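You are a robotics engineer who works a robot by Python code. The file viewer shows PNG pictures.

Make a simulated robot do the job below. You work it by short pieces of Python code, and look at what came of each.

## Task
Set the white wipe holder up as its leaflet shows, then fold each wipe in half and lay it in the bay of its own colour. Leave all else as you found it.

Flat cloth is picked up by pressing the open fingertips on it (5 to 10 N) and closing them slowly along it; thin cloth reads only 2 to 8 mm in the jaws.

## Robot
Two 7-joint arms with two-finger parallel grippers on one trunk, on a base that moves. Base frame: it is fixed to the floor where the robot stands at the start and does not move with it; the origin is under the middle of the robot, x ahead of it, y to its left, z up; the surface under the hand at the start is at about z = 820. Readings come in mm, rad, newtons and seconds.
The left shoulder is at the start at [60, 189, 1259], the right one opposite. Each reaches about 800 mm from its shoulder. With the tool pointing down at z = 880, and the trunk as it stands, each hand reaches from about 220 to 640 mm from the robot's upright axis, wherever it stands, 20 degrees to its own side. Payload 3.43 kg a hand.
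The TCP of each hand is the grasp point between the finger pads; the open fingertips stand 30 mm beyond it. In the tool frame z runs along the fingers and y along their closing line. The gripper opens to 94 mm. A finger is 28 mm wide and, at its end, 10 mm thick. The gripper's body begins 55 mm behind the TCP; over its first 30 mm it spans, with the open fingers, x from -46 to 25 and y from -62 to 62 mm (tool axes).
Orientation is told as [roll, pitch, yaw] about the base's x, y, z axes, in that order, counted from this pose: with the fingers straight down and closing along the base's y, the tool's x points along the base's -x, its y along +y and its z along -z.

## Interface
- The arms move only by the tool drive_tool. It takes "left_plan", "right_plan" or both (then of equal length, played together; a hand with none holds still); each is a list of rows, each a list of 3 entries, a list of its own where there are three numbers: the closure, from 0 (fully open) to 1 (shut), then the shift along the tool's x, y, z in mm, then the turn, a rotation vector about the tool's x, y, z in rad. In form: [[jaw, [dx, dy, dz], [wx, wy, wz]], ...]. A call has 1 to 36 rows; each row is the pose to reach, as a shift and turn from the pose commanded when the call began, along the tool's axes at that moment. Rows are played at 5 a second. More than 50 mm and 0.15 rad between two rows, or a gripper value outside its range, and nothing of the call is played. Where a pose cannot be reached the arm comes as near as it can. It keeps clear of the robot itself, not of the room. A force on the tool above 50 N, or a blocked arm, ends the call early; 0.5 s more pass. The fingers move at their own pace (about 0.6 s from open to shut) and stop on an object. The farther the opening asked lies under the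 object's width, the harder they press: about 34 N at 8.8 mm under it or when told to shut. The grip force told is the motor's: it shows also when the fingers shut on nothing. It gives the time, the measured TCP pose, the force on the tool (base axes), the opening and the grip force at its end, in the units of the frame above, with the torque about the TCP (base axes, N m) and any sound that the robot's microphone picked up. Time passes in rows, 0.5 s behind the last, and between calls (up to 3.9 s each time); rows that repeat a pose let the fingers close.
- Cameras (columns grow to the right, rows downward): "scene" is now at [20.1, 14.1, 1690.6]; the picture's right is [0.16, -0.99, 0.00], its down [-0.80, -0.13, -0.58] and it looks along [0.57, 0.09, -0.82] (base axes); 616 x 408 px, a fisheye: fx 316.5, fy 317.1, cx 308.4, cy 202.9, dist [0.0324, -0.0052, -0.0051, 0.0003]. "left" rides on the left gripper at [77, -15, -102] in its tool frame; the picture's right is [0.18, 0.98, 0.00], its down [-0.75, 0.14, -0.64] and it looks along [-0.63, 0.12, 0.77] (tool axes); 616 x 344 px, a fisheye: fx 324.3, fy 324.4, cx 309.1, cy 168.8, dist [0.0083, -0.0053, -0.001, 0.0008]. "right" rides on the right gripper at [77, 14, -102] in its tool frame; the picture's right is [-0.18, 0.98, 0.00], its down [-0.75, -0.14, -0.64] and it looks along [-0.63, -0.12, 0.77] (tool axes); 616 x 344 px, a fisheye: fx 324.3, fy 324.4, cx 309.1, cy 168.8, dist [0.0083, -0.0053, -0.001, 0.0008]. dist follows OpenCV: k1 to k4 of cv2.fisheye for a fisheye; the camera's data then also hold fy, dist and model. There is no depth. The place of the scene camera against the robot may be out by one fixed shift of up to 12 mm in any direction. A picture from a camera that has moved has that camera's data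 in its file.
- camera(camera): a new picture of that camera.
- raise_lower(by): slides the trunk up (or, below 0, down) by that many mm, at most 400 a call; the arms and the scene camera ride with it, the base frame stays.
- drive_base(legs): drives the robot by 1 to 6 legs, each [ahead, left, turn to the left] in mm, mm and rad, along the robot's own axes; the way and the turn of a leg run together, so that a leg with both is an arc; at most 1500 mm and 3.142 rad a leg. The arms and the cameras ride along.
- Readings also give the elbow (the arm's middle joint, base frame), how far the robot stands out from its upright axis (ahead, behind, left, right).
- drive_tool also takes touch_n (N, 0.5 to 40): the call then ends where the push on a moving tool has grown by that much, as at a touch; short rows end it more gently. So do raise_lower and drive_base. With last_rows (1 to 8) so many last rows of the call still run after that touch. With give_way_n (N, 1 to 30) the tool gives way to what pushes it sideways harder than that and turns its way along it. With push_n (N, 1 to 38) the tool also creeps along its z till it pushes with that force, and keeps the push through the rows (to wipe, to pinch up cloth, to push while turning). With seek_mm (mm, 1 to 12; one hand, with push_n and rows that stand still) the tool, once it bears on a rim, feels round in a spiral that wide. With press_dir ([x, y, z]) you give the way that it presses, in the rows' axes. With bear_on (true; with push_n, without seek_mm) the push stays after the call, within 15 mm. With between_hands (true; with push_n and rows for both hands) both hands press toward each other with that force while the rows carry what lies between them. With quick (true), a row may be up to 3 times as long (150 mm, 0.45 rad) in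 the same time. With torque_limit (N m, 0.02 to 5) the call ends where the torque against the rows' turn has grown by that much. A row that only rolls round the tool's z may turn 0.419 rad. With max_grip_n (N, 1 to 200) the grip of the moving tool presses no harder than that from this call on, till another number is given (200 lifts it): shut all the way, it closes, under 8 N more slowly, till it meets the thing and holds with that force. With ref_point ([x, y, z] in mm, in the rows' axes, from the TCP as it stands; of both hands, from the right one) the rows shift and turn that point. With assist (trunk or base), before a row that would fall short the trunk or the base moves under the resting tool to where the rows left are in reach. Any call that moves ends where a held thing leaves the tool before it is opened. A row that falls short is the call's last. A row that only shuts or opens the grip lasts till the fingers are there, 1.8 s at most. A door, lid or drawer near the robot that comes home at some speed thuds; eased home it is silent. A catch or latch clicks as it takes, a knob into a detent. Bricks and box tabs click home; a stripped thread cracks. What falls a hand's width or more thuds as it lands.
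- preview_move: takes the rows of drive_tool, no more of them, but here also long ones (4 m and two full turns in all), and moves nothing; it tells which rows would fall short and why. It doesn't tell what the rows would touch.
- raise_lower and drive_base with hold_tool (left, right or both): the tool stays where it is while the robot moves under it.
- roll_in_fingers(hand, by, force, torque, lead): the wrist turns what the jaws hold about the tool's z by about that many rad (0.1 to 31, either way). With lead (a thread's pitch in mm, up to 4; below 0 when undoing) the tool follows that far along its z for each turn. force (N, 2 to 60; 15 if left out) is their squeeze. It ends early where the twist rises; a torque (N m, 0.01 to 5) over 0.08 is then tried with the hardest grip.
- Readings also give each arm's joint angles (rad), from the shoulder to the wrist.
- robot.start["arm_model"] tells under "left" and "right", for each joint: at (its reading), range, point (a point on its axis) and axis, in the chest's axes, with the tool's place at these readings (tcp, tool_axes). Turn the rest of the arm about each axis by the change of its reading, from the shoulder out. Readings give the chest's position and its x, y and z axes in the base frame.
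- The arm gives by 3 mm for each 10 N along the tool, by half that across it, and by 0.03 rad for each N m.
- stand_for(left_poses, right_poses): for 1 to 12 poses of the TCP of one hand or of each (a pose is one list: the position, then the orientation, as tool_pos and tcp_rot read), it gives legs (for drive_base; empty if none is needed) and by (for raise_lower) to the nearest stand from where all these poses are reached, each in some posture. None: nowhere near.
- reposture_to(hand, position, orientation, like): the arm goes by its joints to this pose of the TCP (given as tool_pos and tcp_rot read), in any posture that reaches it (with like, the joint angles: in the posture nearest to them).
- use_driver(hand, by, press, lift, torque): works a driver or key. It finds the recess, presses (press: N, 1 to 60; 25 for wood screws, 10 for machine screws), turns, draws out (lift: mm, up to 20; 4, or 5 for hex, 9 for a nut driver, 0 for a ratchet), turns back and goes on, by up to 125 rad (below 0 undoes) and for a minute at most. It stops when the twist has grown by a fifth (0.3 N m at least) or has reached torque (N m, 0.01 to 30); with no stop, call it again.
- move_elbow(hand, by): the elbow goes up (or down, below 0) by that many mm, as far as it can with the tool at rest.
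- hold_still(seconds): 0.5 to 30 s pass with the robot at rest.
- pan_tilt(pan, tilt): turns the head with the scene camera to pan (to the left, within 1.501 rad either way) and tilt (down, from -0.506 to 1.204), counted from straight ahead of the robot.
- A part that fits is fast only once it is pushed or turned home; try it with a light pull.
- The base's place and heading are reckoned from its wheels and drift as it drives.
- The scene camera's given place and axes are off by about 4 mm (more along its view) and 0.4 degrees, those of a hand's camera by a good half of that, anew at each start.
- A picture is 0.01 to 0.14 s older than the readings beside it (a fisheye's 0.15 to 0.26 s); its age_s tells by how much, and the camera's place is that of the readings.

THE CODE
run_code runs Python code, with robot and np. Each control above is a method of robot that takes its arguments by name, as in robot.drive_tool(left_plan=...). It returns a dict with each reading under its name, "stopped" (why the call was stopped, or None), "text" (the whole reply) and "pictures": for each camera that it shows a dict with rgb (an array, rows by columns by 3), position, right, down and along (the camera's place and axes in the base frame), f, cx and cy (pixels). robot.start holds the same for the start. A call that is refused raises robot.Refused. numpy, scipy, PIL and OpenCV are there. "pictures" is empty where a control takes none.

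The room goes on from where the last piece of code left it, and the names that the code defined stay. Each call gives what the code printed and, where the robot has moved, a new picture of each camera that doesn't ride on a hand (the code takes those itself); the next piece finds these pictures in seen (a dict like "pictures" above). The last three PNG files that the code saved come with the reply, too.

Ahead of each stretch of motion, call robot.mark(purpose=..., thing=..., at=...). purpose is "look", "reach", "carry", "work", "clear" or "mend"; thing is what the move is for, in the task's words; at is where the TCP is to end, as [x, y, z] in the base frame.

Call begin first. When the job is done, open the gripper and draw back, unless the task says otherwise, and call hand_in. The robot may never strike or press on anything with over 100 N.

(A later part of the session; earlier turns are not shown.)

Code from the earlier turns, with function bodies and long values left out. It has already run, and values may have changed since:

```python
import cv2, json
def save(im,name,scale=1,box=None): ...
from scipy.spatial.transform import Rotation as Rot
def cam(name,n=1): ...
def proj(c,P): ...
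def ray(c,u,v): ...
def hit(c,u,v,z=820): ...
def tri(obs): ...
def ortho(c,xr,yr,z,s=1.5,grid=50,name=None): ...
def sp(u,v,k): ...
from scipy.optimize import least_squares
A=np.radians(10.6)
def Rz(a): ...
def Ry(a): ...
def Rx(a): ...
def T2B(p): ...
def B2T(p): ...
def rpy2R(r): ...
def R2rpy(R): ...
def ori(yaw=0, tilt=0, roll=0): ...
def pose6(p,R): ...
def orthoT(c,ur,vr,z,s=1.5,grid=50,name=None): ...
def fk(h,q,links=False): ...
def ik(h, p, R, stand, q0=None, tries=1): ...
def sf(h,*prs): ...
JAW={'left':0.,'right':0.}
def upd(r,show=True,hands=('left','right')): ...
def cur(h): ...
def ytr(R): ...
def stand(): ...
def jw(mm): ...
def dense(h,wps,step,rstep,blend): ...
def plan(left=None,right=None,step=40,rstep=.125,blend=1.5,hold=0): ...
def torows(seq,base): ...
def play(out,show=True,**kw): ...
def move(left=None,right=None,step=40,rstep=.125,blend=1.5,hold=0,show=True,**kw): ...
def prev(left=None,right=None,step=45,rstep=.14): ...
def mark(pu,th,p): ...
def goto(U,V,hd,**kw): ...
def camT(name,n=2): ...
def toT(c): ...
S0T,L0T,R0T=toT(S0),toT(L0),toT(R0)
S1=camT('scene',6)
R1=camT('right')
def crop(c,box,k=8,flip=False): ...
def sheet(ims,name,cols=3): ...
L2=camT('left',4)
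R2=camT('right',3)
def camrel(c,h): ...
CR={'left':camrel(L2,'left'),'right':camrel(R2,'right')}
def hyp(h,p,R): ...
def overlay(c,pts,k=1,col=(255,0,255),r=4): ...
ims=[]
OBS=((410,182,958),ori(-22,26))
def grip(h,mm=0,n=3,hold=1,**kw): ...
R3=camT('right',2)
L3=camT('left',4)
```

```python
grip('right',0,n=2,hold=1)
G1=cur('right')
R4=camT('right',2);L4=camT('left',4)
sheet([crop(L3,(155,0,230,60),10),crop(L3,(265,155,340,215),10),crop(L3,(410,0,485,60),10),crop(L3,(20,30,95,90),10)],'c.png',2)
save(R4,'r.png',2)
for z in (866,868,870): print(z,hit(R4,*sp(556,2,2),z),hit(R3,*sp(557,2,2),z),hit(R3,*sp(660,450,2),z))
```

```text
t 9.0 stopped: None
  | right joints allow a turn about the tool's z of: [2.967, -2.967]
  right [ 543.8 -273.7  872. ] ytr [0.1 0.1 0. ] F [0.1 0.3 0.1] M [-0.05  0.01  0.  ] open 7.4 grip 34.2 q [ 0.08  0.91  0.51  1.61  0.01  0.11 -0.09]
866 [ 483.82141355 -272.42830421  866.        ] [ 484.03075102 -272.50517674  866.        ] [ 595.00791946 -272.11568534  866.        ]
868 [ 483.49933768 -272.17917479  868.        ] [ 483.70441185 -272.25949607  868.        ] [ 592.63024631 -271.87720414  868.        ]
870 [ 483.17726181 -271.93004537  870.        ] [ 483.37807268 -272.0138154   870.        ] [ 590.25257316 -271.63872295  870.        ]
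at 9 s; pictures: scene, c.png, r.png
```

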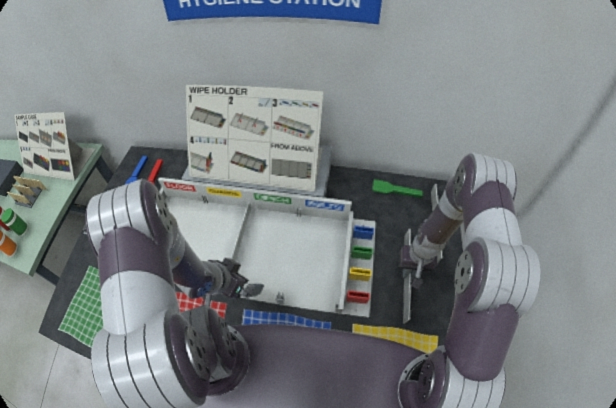

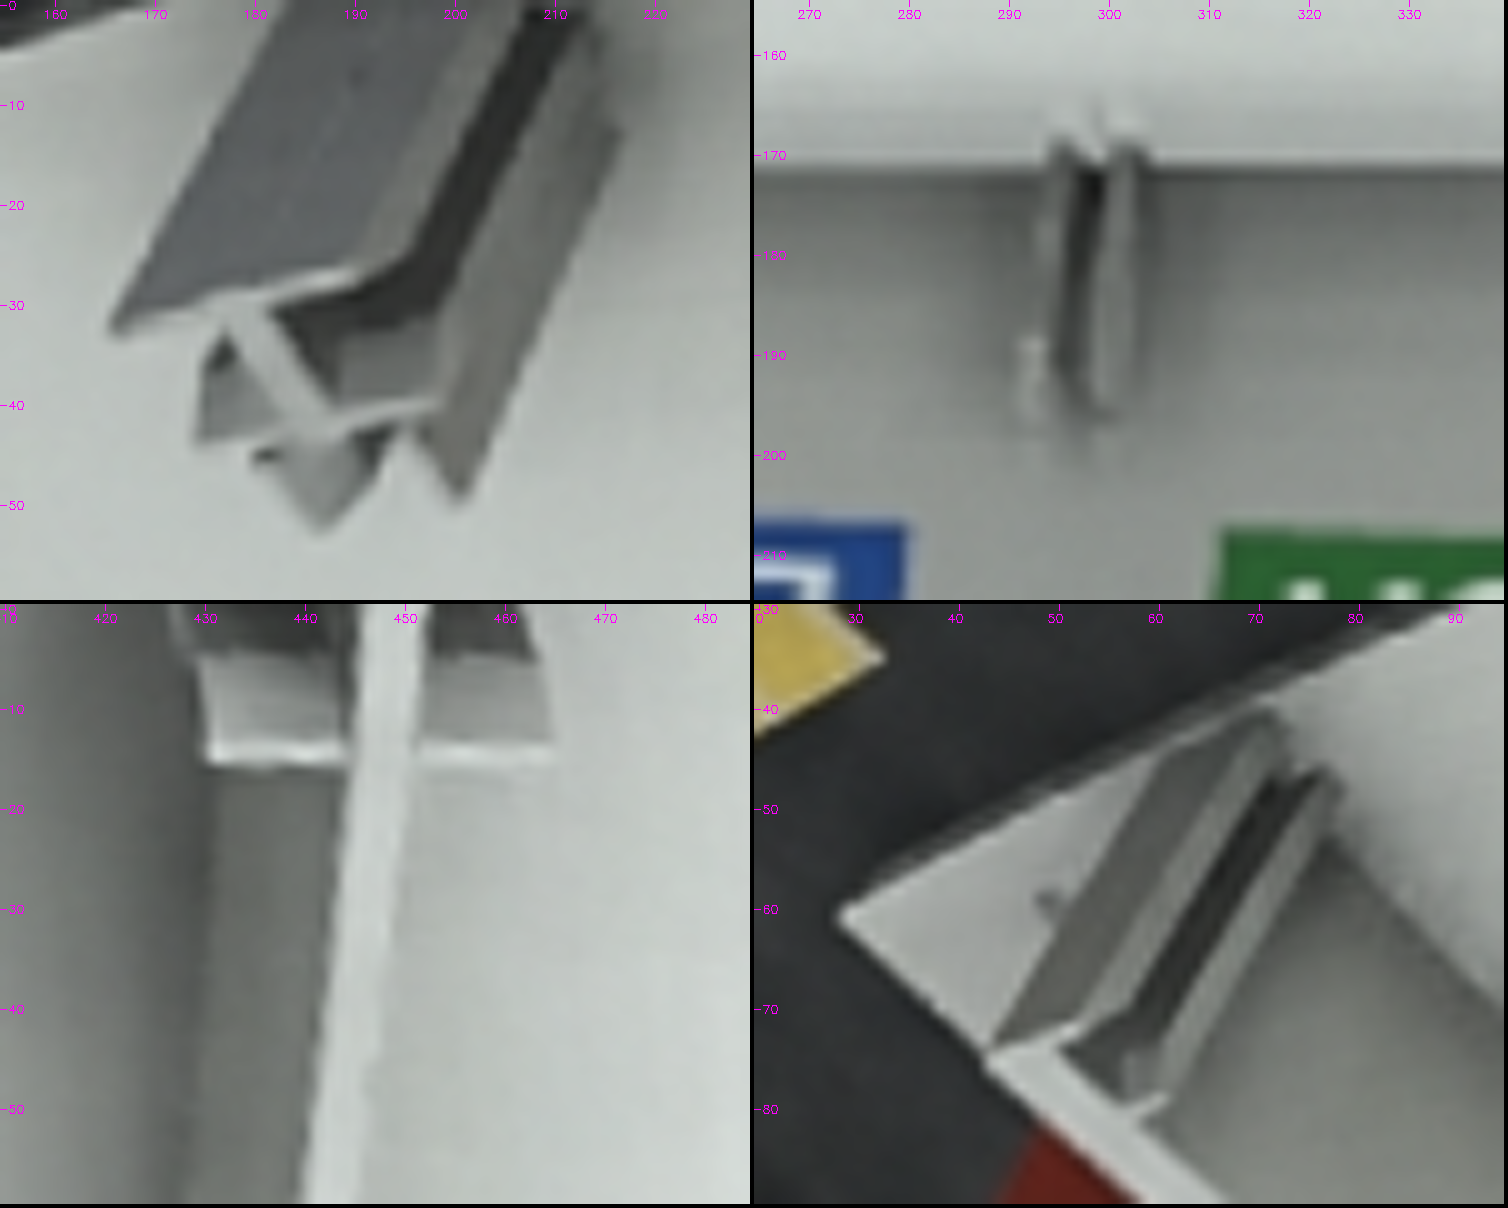

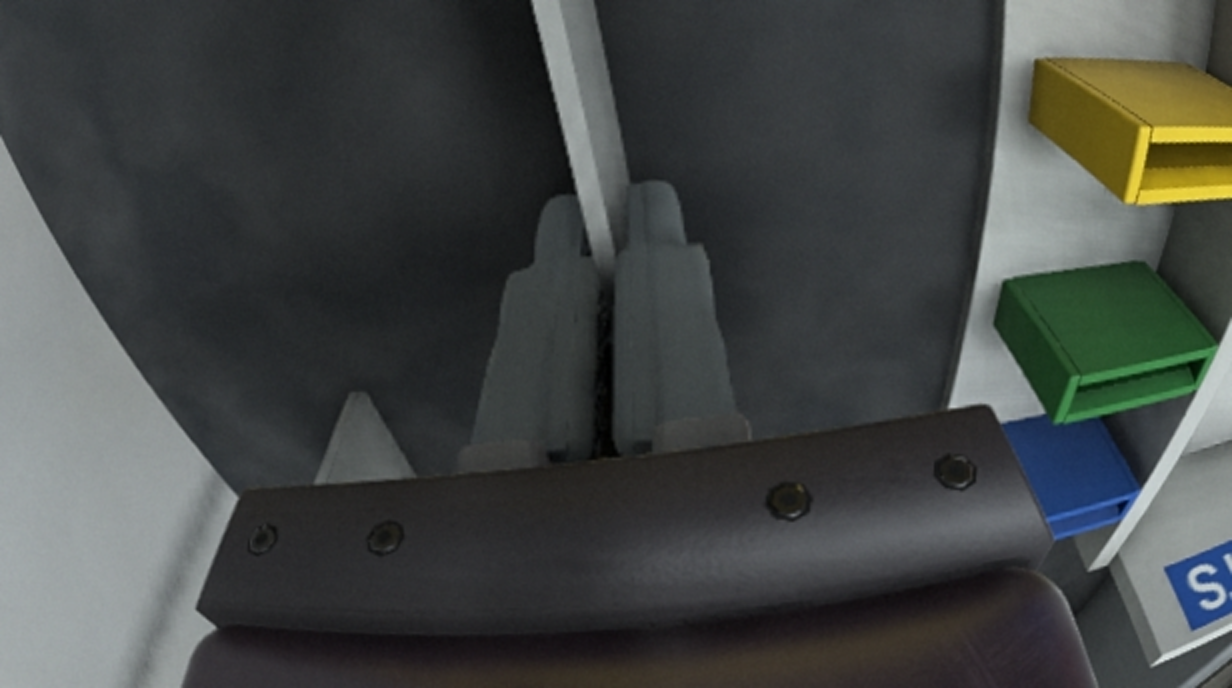

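```python
for z in (868,872): print(z,[np.round(hit(L3,u,v,z),1) for u,v in[(186,42),(186.5,52.5),(200.5,50),(178,29.5),(292.5,197.5),(299.5,196.5)]])
mark('carry','divider',(563,78,932))
move(right=[((545,-273,950),ori()),((553,-200,965),ori()),((560,30,960),ori()),((562,78,934),ori(),None,25)],step=38)
L5=camT('left',4);R5=camT('right',3);S5=camT('scene',6)
save(L5,'l.png',3);save(R5,'r.png',2);save(S5,'s.png',6,(220,180,380,330))
```

```text
868 [array([416.3,  90.2, 868. ]), array([425.5,  85.4, 868. ]), array([425.8,  96.7, 868. ]), array([404.7,  90.5, 868. ]), array([700.1,  86.8, 868. ]), array([696. ,  97.8, 868. ])]
872 [array([413.2,  93.5, 872. ]), array([422.1,  88.8, 872. ]), array([422.4,  99.8, 872. ]), array([401.9,  93.7, 872. ]), array([689.3,  90.2, 872. ]), array([685.4, 100.8, 872. ])]
t 12.3 stopped: None
  | right joints allow a turn about the tool's z of: [2.269, -3.665]
  right [562.4  78.2 933.2] ytr [ 0.1 -0.  -0.3] F [ 0.1  0.1 -0.7] M [-0.03  0.02  0.  ] open 7.4 grip 34.5 q [-0.72  1.08  0.24  1.18 -0.01  0.64  0.72]
at 12 s; pictures: scene, l.png, r.png, s.png
```

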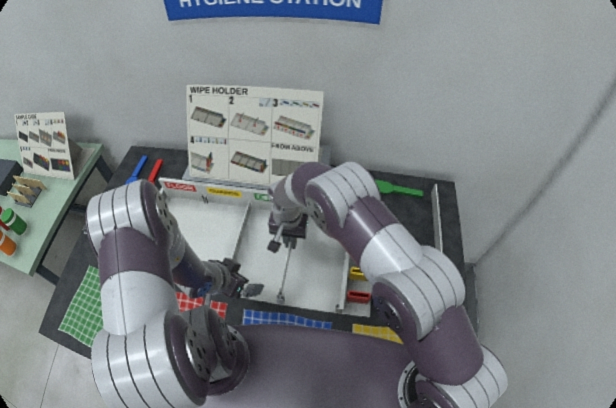

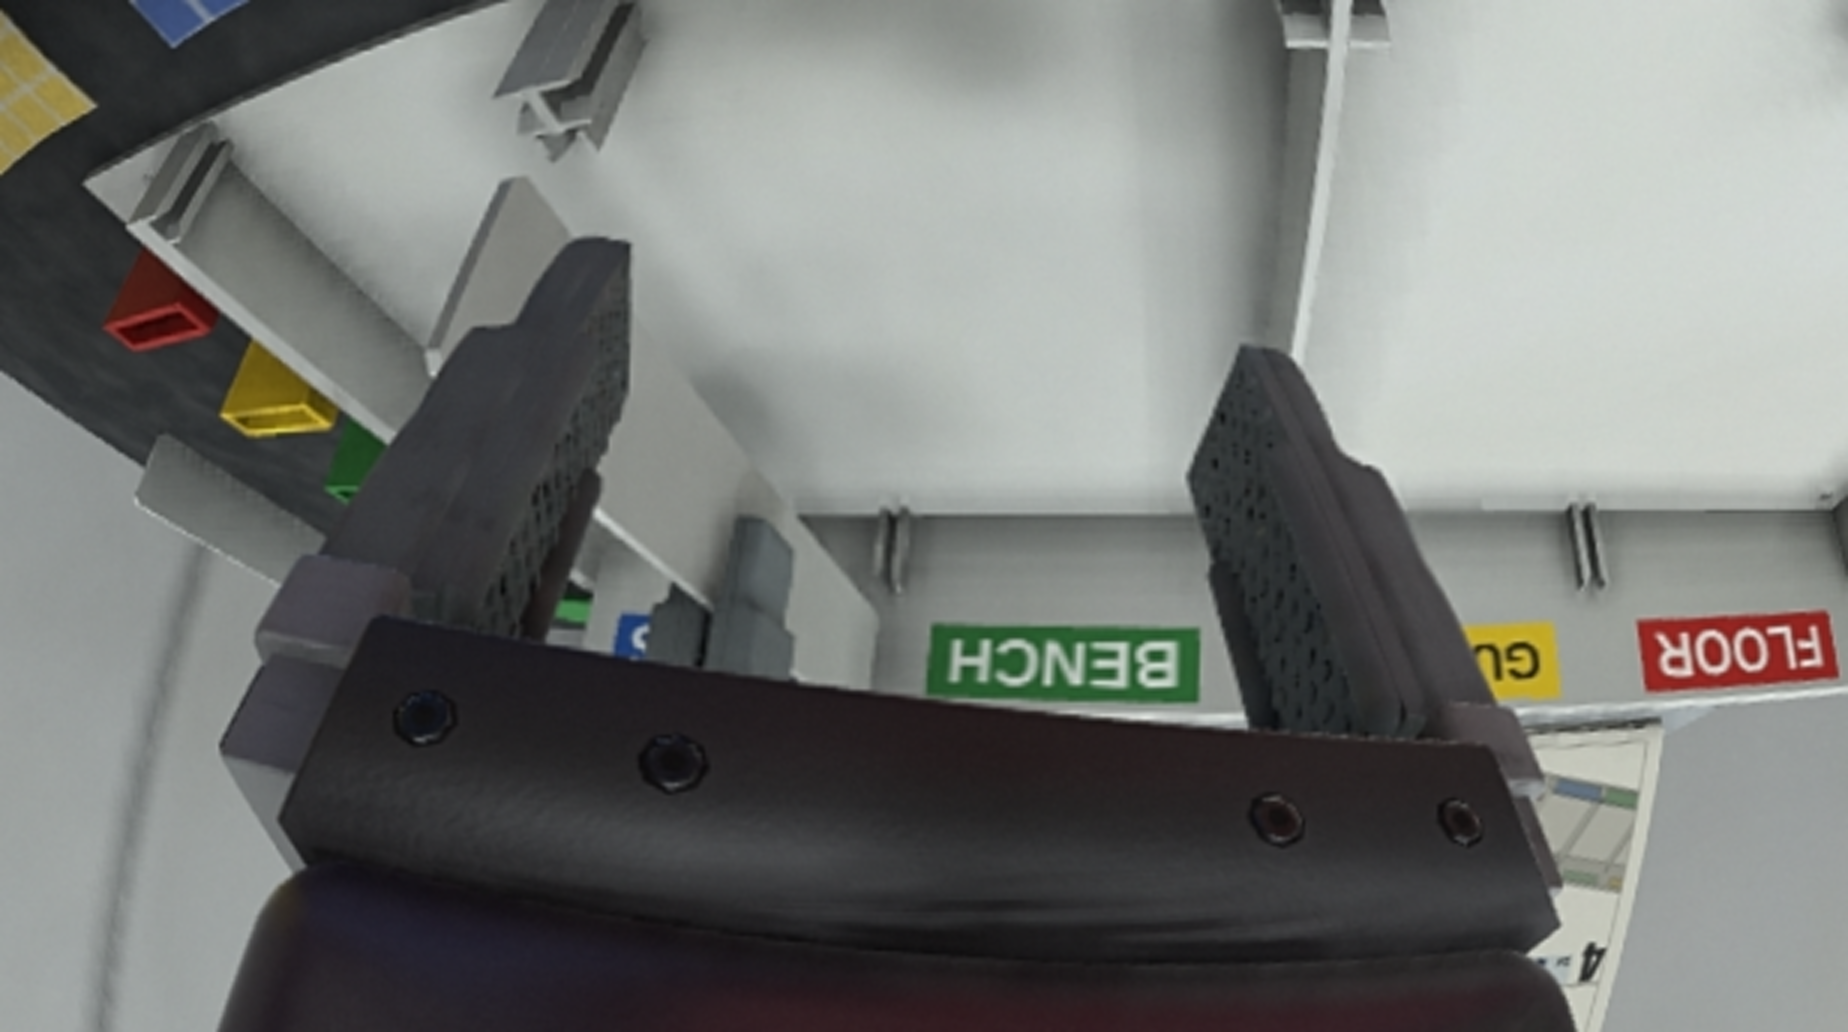

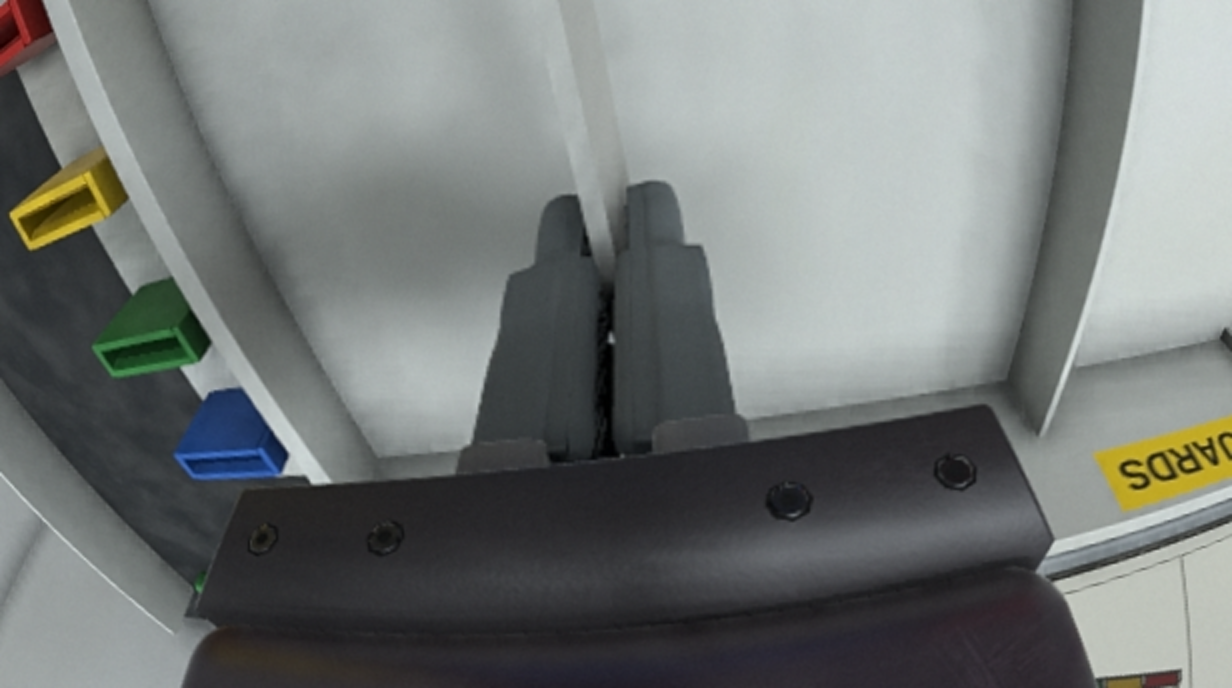

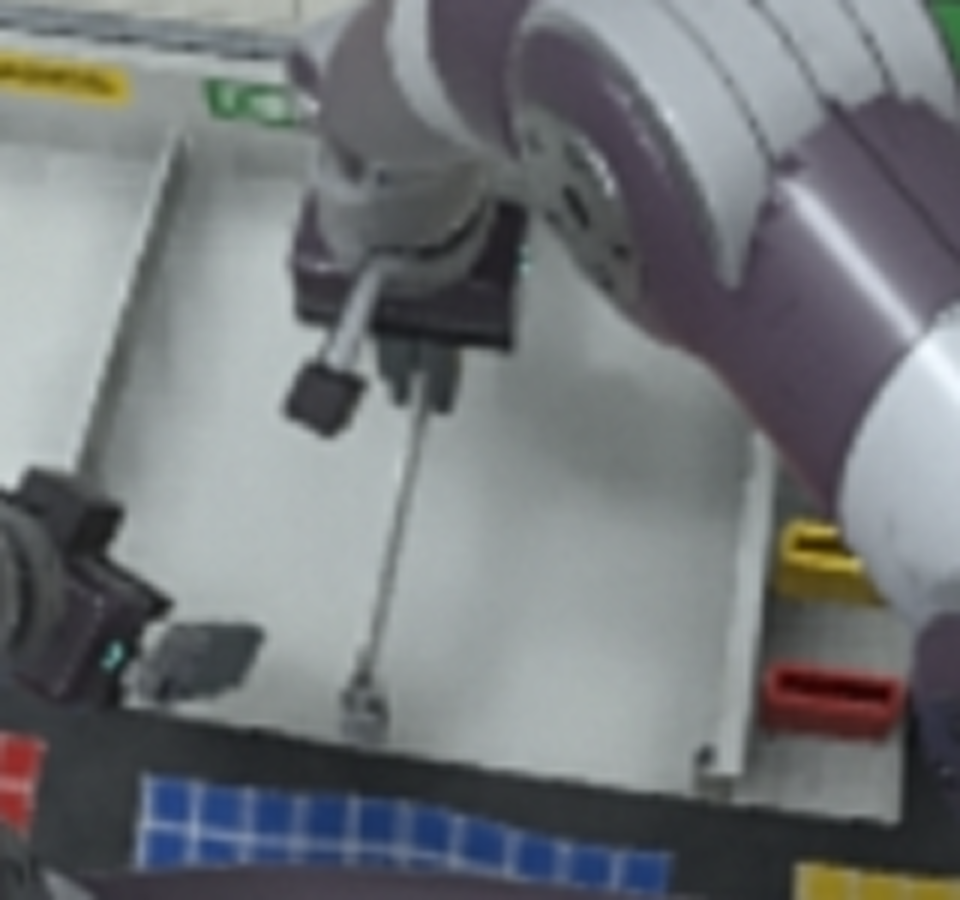

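```python
sheet([crop(L5,(135,15,225,125),8),crop(L5,(255,140,345,250),8)],'c.png',2)
sheet([crop(S5,(262,270,302,310),16),crop(S1,(262,270,302,310),16)],'c2.png',2)
print(L5['position'],R5['position'])
print('R5 wall/floor', [np.round(hit(R5,*sp(u,v,2),828),1) for u,v in [(378,458),(760,414),(1008,381),(1200,346)]])
print('L5 wall/floor',[[np.round(hit(L5,u,v,z),1) for u,v in [(280,171),(350,171.3),(500,169.5)]] for z in (822,828)])
```

```text
[ 301.40460077  212.88909468 1016.4       ] [ 485.08275334   94.07370733 1035.8       ]
R5 wall/floor [array([714.3, -79.8, 828. ]), array([713.7, 118.3, 828. ]), array([718.9, 249.5, 828. ]), array([722.6, 393.6, 828. ])]
L5 wall/floor [[array([712.4,  59.9, 822. ]), array([716.2, 162.8, 822. ]), array([716.9, 381.6, 822. ])], [array([699.7,  64.6, 828. ]), array([703.4, 164.4, 828. ]), array([704. , 376.4, 828. ])]]
at 12 s; pictures: c.png, c2.png
```

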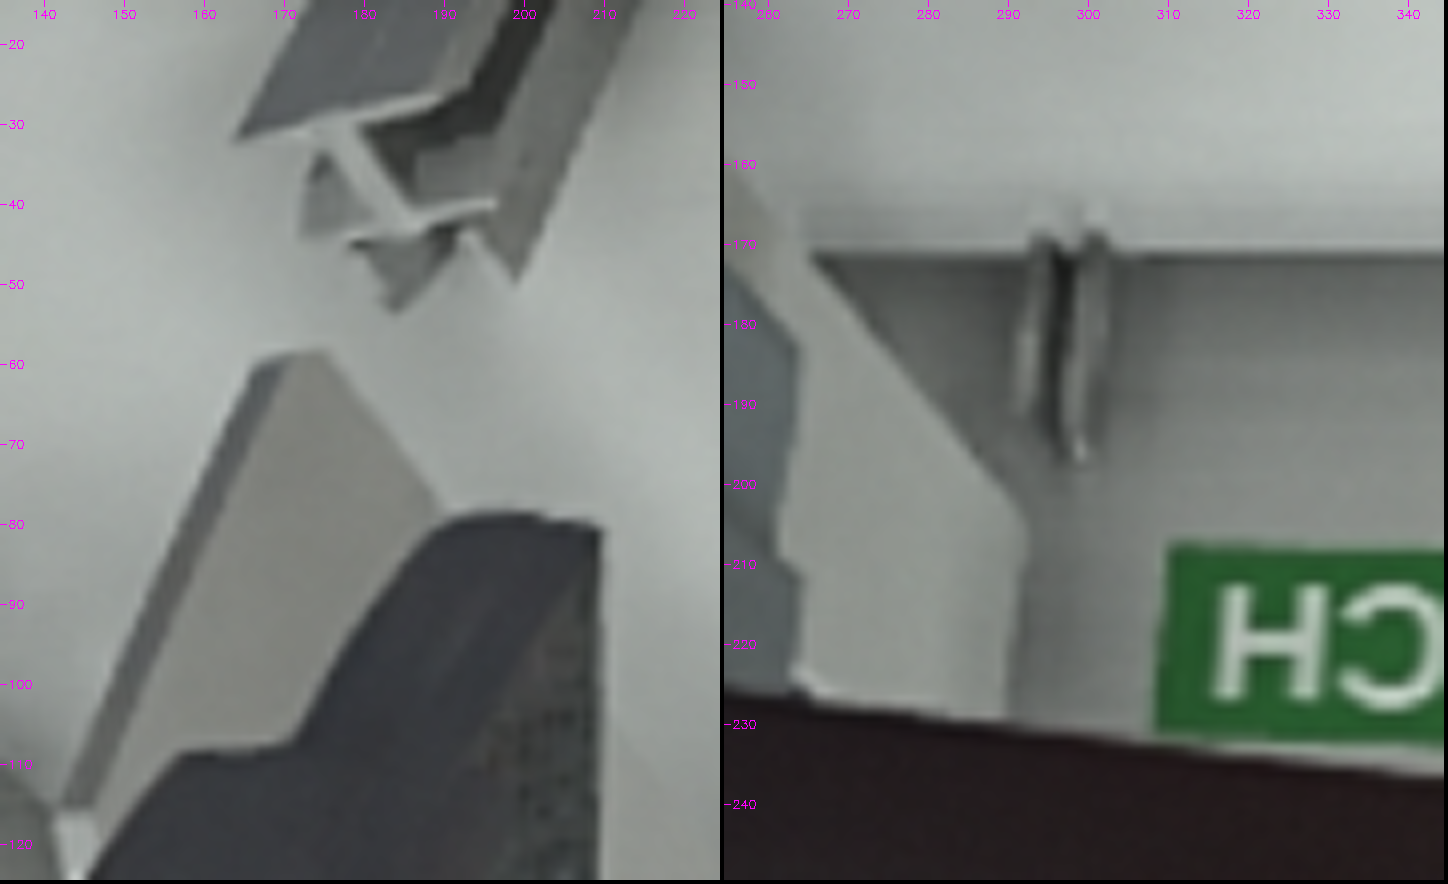

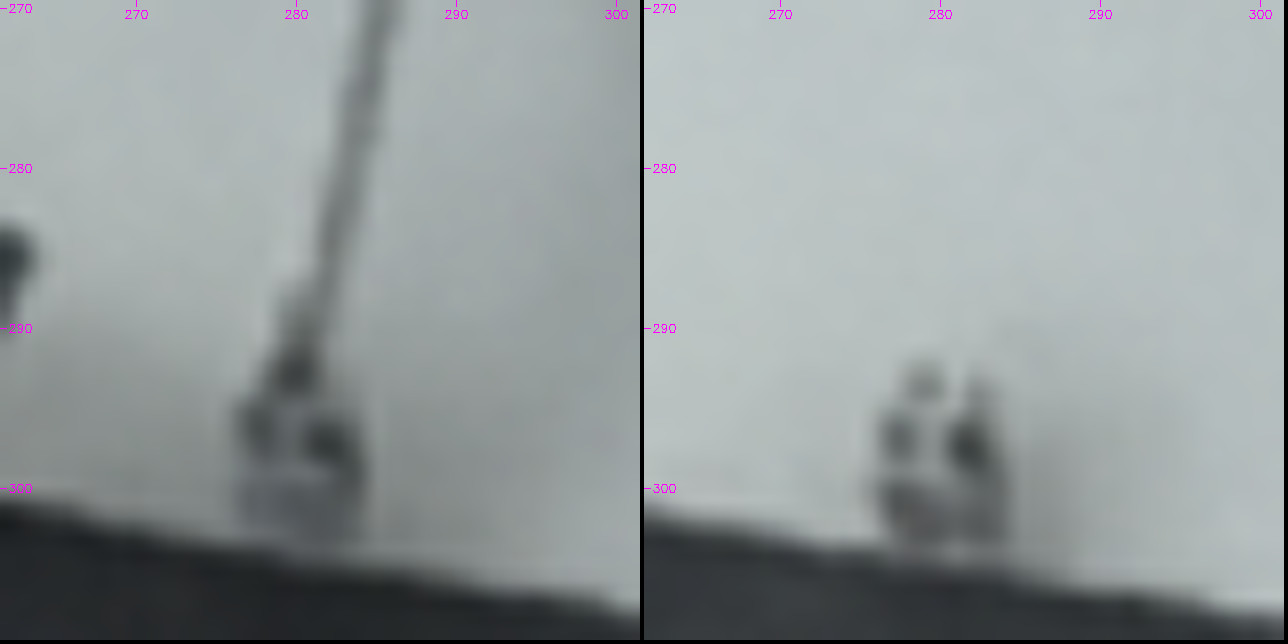

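```python
def refit(c,pts,uv,wr=1/0.4,wt=1/5.):
    def mk(x):
        c2=dict(c);Rr=Rot.from_rotvec(np.radians(x[3:])).as_matrix();c2['position']=c['position']+x[:3]
        for k in('right','down','along'):c2[k]=Rr@c[k]
        return c2
    f=lambda x:np.r_[((proj(mk(x),pts)-uv)/.6).ravel(),x[:3]*wt,x[3:]*wr]
    x=least_squares(f,np.zeros(6)).x;c2=mk(x);print('refit',np.round(x,2),np.round(proj(c2,pts)-uv,1).tolist());return c2
pts=np.array([(416.4,79,929.2),(416.4,79,886.2),(419.4,81,883.2),(707,79.4,886)]);uv=np.array([(144,115.7),(168,60),(175,58.3),(292.3,205)])
print(np.round(proj(L5,pts),1))
c=refit(L5,pts,uv)
for z in (866,869,872): print(z,[np.round(hit(c,u,v,z),1)[:2].tolist() for u,v in[(185.5,42.3),(184,53.5),(199,50),(176,29.5),(291.5,197.5),(299.3,197)]])
print('floor',[[np.round(hit(c,u,v,z),1) for u,v in [(280,171),(297,171.3),(350,171.3),(500,169.5)]] for z in (826,828)])
for z in (870,): print('scene post',hit(S5,279.7,296.5,z),hit(S5,280.3,293,z))
print('scene div',hit(S5,282,283,929),hit(S5,285.3,270,929))
print(tri([(c,185.5,42.3),(S5,280.2,294.8)]),tri([(c,176,29.5),(S5,279.7,298.8)]))
```

```text
[[139.7 121.1]
 [162.7  65.3]
 [168.9  64.4]
 [286.6 211.4]]
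refit [ 0.65 -1.87 -0.29 -0.49 -0.99 -0.59] [[1.1, -0.1], [-0.1, -0.5], [-0.9, 0.2], [-0.4, 0.8]]
866 [[422.0, 82.1], [431.9, 74.9], [431.5, 88.1], [409.3, 81.8], [729.6, 69.9], [727.0, 82.5]]
869 [[419.6, 84.7], [429.3, 77.6], [428.9, 90.5], [407.1, 84.4], [721.1, 72.7], [718.5, 85.0]]
872 [[417.2, 87.3], [426.7, 80.4], [426.3, 93.0], [405.0, 87.0], [712.6, 75.5], [710.0, 87.6]]
floor [[array([723.9,  48.6, 826. ]), array([725.5,  75. , 826. ]), array([727., 154., 826.]), array([725.9, 375.1, 826. ])], [array([719.4,  50.3, 828. ]), array([721. ,  76.4, 828. ]), array([722.5, 154.6, 828. ]), array([721.4, 373.4, 828. ])]]
scene post [408.92171664  75.86233371 870.        ] [419.03051589  76.23366506 870.        ]
scene div [426.93694942  68.70946527 929.        ] [463.82647279  67.35323133 929.        ]
(array([420.33802971,  78.46838937, 862.32150764]), [array([-3.7, -4.3]), array([-0.4, -1.5])]) (array([408.77051741,  77.30752721, 861.09673877]), [array([-3.2, -4. ]), array([-0.2, -1.3])])
at 12 s; pictures: none, as the robot has not moved
```

```python
mark('carry','divider',(567,81.7,923))
move(right=[((567,81.7,923),ori(-.3))],step=6,blend=1,touch_n=4)
L6=camT('left',4);S6=camT('scene',6)
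sheet([crop(L6,(135,15,225,125),8),crop(L6,(255,140,345,250),8)],'c.png',2)
sheet([crop(S6,(262,270,302,310),16),crop(S5,(262,270,302,310),16)],'c2.png',2)
```

```text
t 13.8 stopped: None
  | right joints allow a turn about the tool's z of: [2.269, -3.665]
  right [567.4  82.1 922.7] ytr [-0.4 -0.1  0.1] F [ 0.   0.1 -0.5] M [-0.02  0.01  0.  ] open 7.4 grip 34.0 q [-0.71  1.13  0.23  1.13  0.    0.65  0.72]
at 14 s; pictures: scene, c.png, c2.png
```

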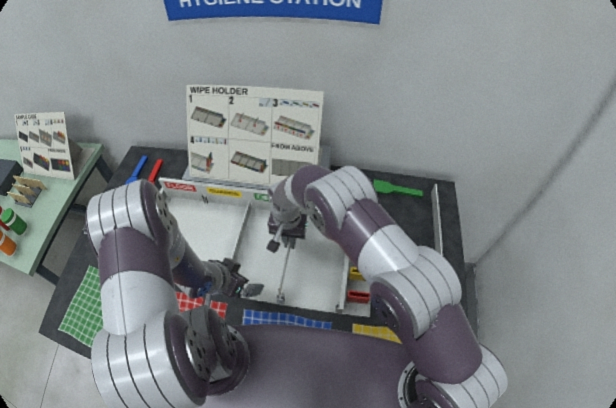

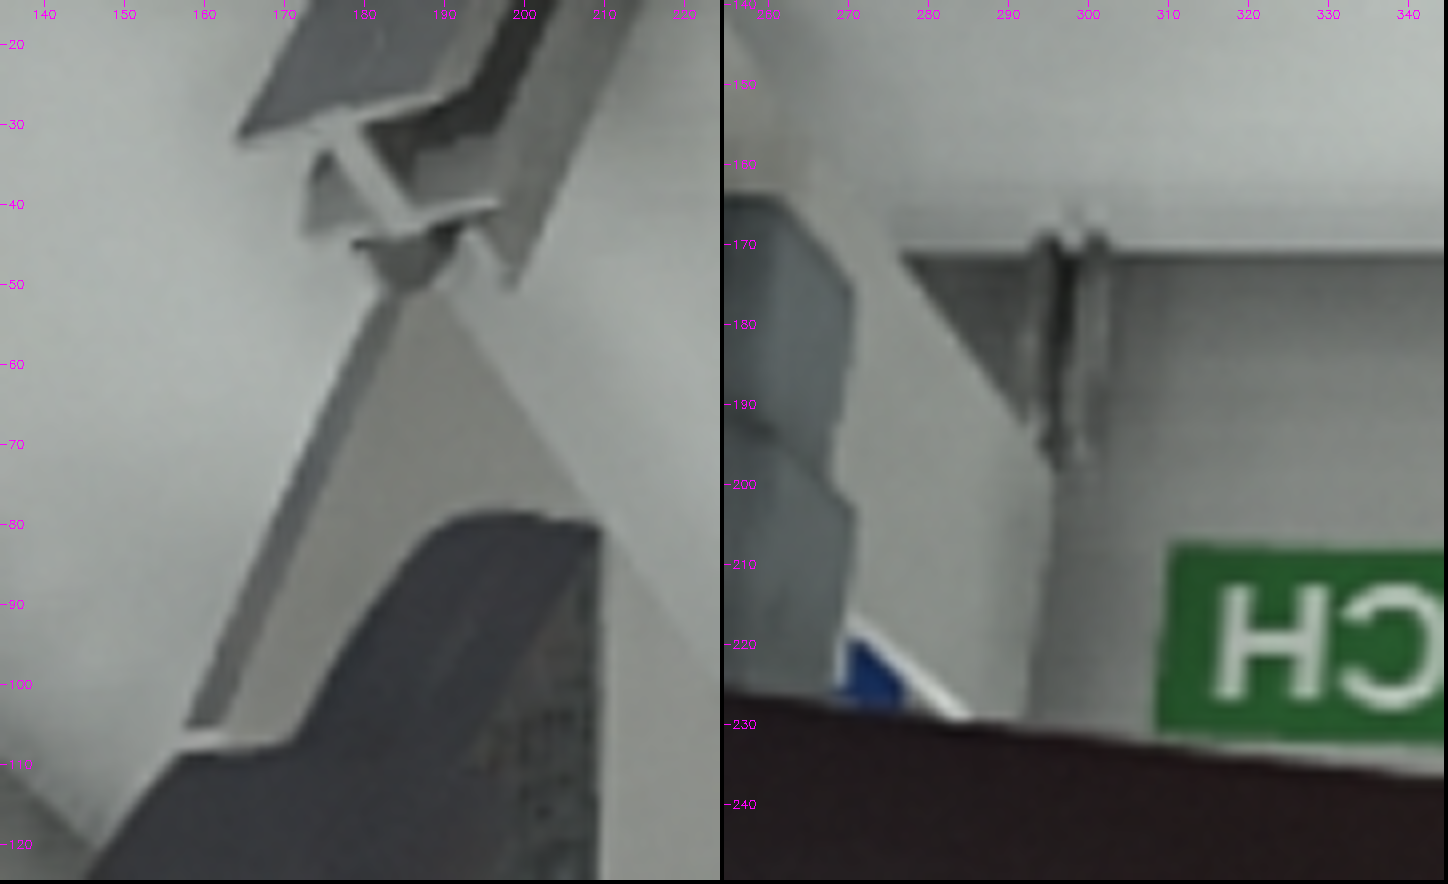

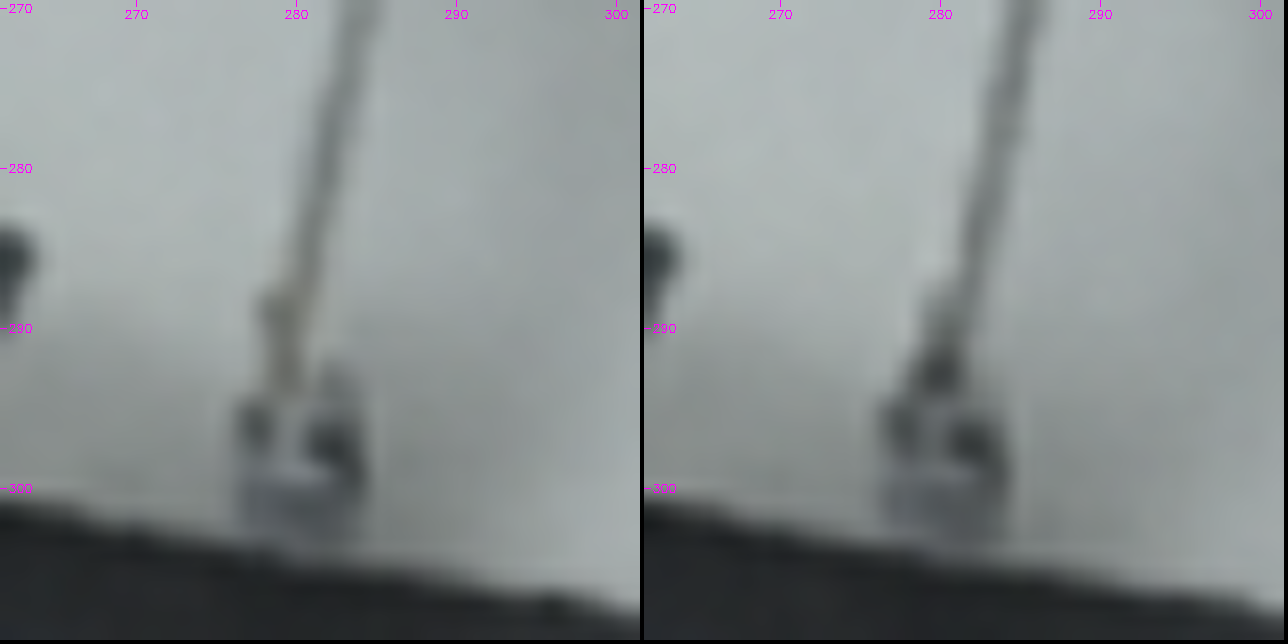

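```python
mark('work','divider',(567.4,81.5,877))
move(right=[((567.4,81.5,915),ori(-.3)),((567.4,81.5,874),ori(-.3))],step=6,blend=.5,touch_n=8)
L6=camT('left',4)
sheet([crop(L6,(135,0,225,110),8),crop(L6,(255,140,345,250),8)],'c.png',2)
```

```text
t 15.5 stopped: stopped in row 5 (right hand): the force on the tool changed by as much as was asked; the commanded pose now lies on the row's line, as far along as the tool got
  | right joints allow a turn about the tool's z of: [2.269, -3.665] | stopped in row 5 (right hand): the force on the tool changed by as much as was asked; the commanded pose now lies on the row's line, as far along as the tool got
  right [568.2  81.2 907.9] ytr [-0.3 -0.4  0.4] F [0.7 0.8 0.2] M [-0.    0.08  0.05] open 7.4 grip 33.6 q [-0.71  1.17  0.23  1.1   0.02  0.64  0.7 ]
at 15 s; pictures: scene, c.png
```

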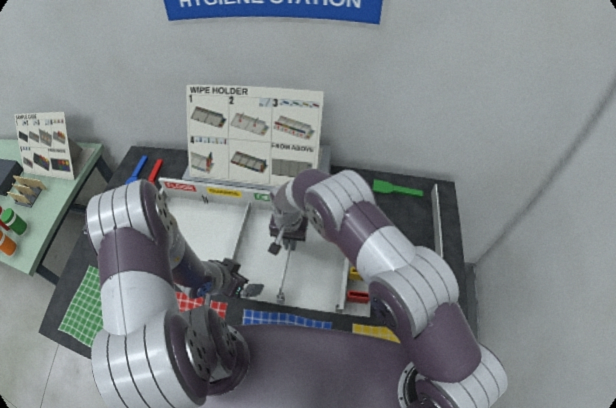

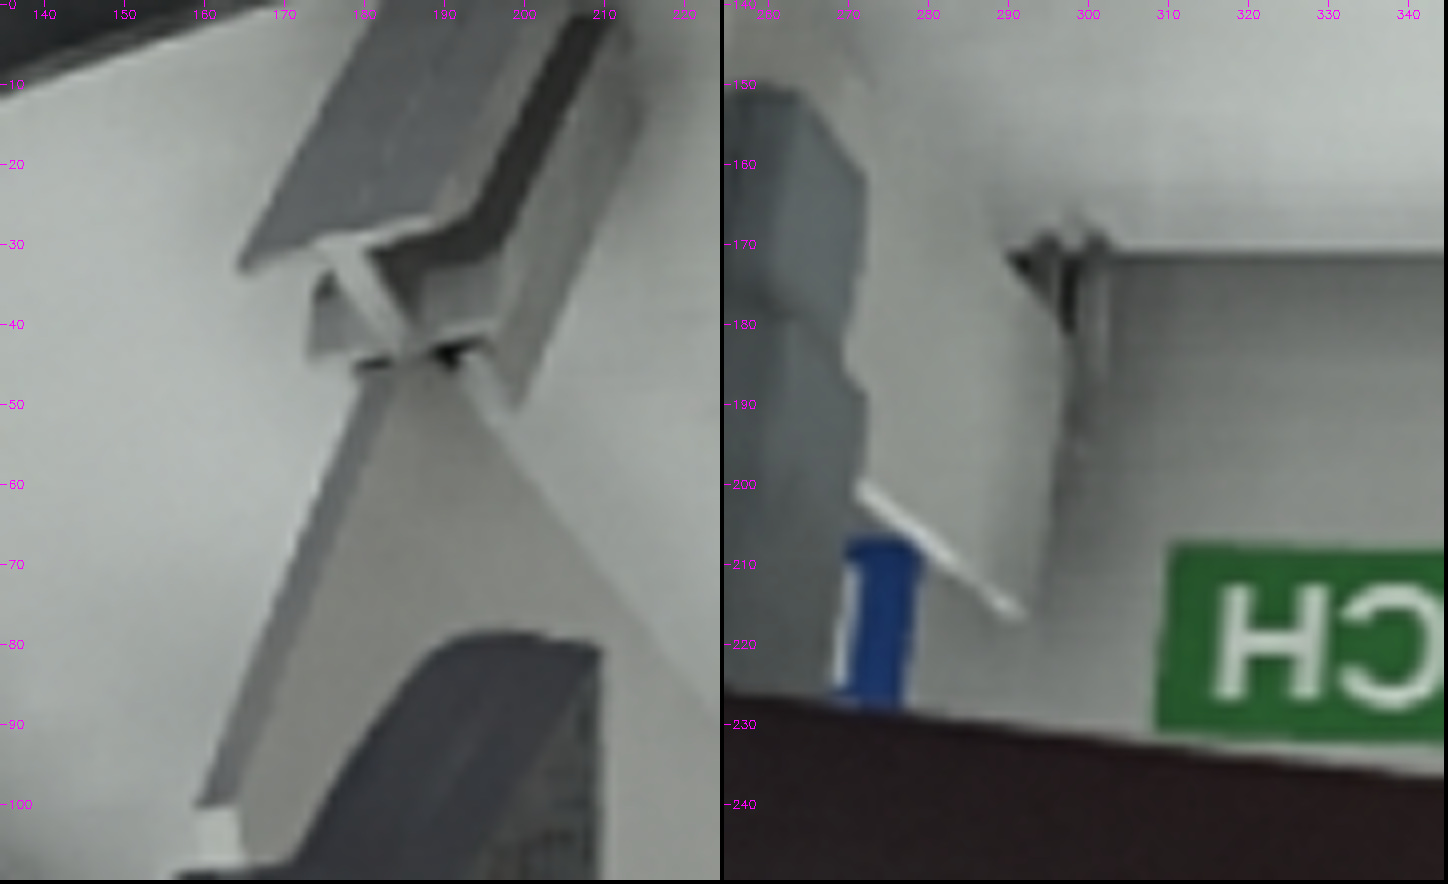

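```python
def hitax(c,u,v,ax,val):
    d=ray(c,u,v);return c['position']+d*(val-c['position'][ax])/d[ax]
cL=c
print('before: near top',hitax(cL,160,105.5,1,83),'near chamfer',hitax(cL,183,50.5,1,83),'bottom edge',hitax(cL,189,51,1,85),hitax(cL,209,79,1,85),hitax(cL,277,171.5,1,83.5),hitax(cL,292,192,1,83.2))
print('now: near top',hitax(cL,161.5,100.3,1,82.5),'near chamfer',hitax(cL,181.5,46,1,82.5),'bottom edge',hitax(cL,191,47,1,84.5),hitax(cL,224,85.5,1,84.5),hitax(cL,290,171.5,1,83),'far top',hitax(cL,291,216.5,1,81))
R6=camT('right',3)
sheet([crop(R5,(240,0,340,140),6),crop(R6,(240,0,340,140),6)],'c.png',2)
save(L6,'l.png',3)
```

```text
before: near top [421.34167581  83.         919.40475042] near chamfer [422.15133754  83.         873.93677175] bottom edge [425.71937181  85.         871.60798974] [456.40655957  85.         871.89566546] [623.90876359  83.5        871.65257392] [688.68713634  83.2        872.61523887]
now: near top [421.46461241  82.5        915.47425896] near chamfer [419.62214893  82.5        871.93471145] bottom edge [426.49307542  84.5        866.92371081] [478.0049938   84.5        861.25901337] [670.81236233  83.         850.74305736] far top [703.42183437  81.         902.30074541]
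at 15 s; pictures: c.png, l.png
```

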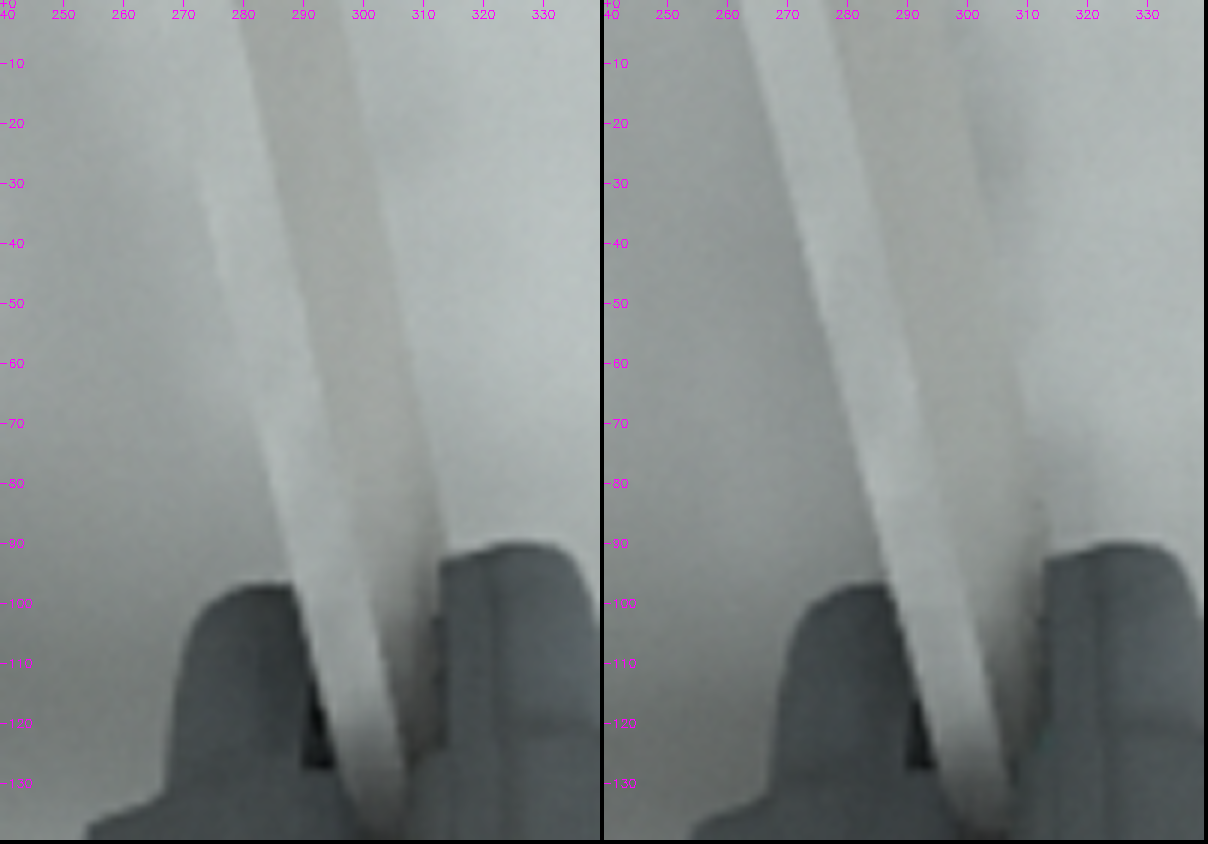

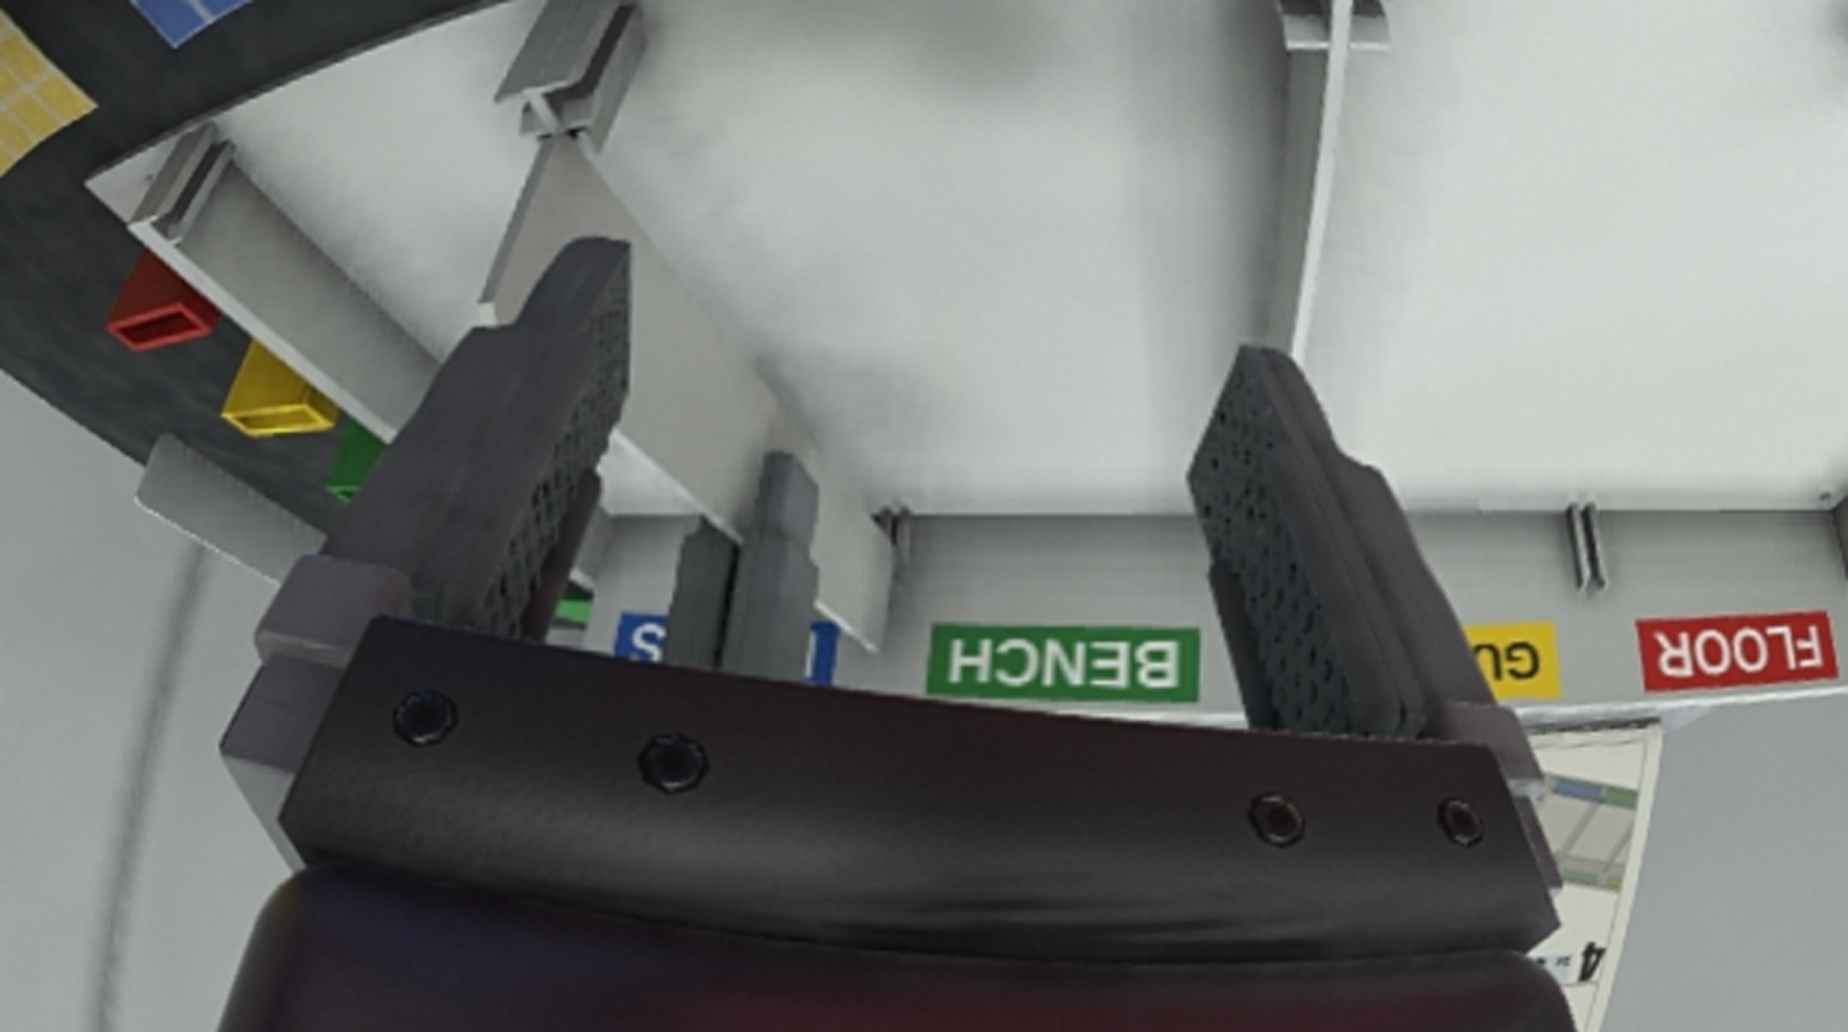

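```python
mark('mend','divider',(568.5,81.3,920))
move(right=[((565.5,81.3,920),ori(-.3,3.9)),((568.6,81.3,920),ori(-.3,3.9),None,2)],step=5,blend=.5,touch_n=5)
L6=camT('left',4);S6=camT('scene',6)
sheet([crop(L6,(135,0,225,110),8),crop(L6,(255,140,345,250),8)],'c.png',2)
sheet([crop(S6,(262,270,302,310),16)],'c2.png',2)
```

```text
t 16.7 stopped: None
  | right joints allow a turn about the tool's z of: [2.094, -3.84]
  right [567.5  81.  919. ] ytr [-0.2  4.4 -0.3] F [ 0.   0.2 -0.5] M [-0.02  0.   -0.01] open 7.4 grip 34.0 q [-0.74  1.09  0.27  1.18 -0.1   0.55  0.83]
at 17 s; pictures: scene, c.png, c2.png
```

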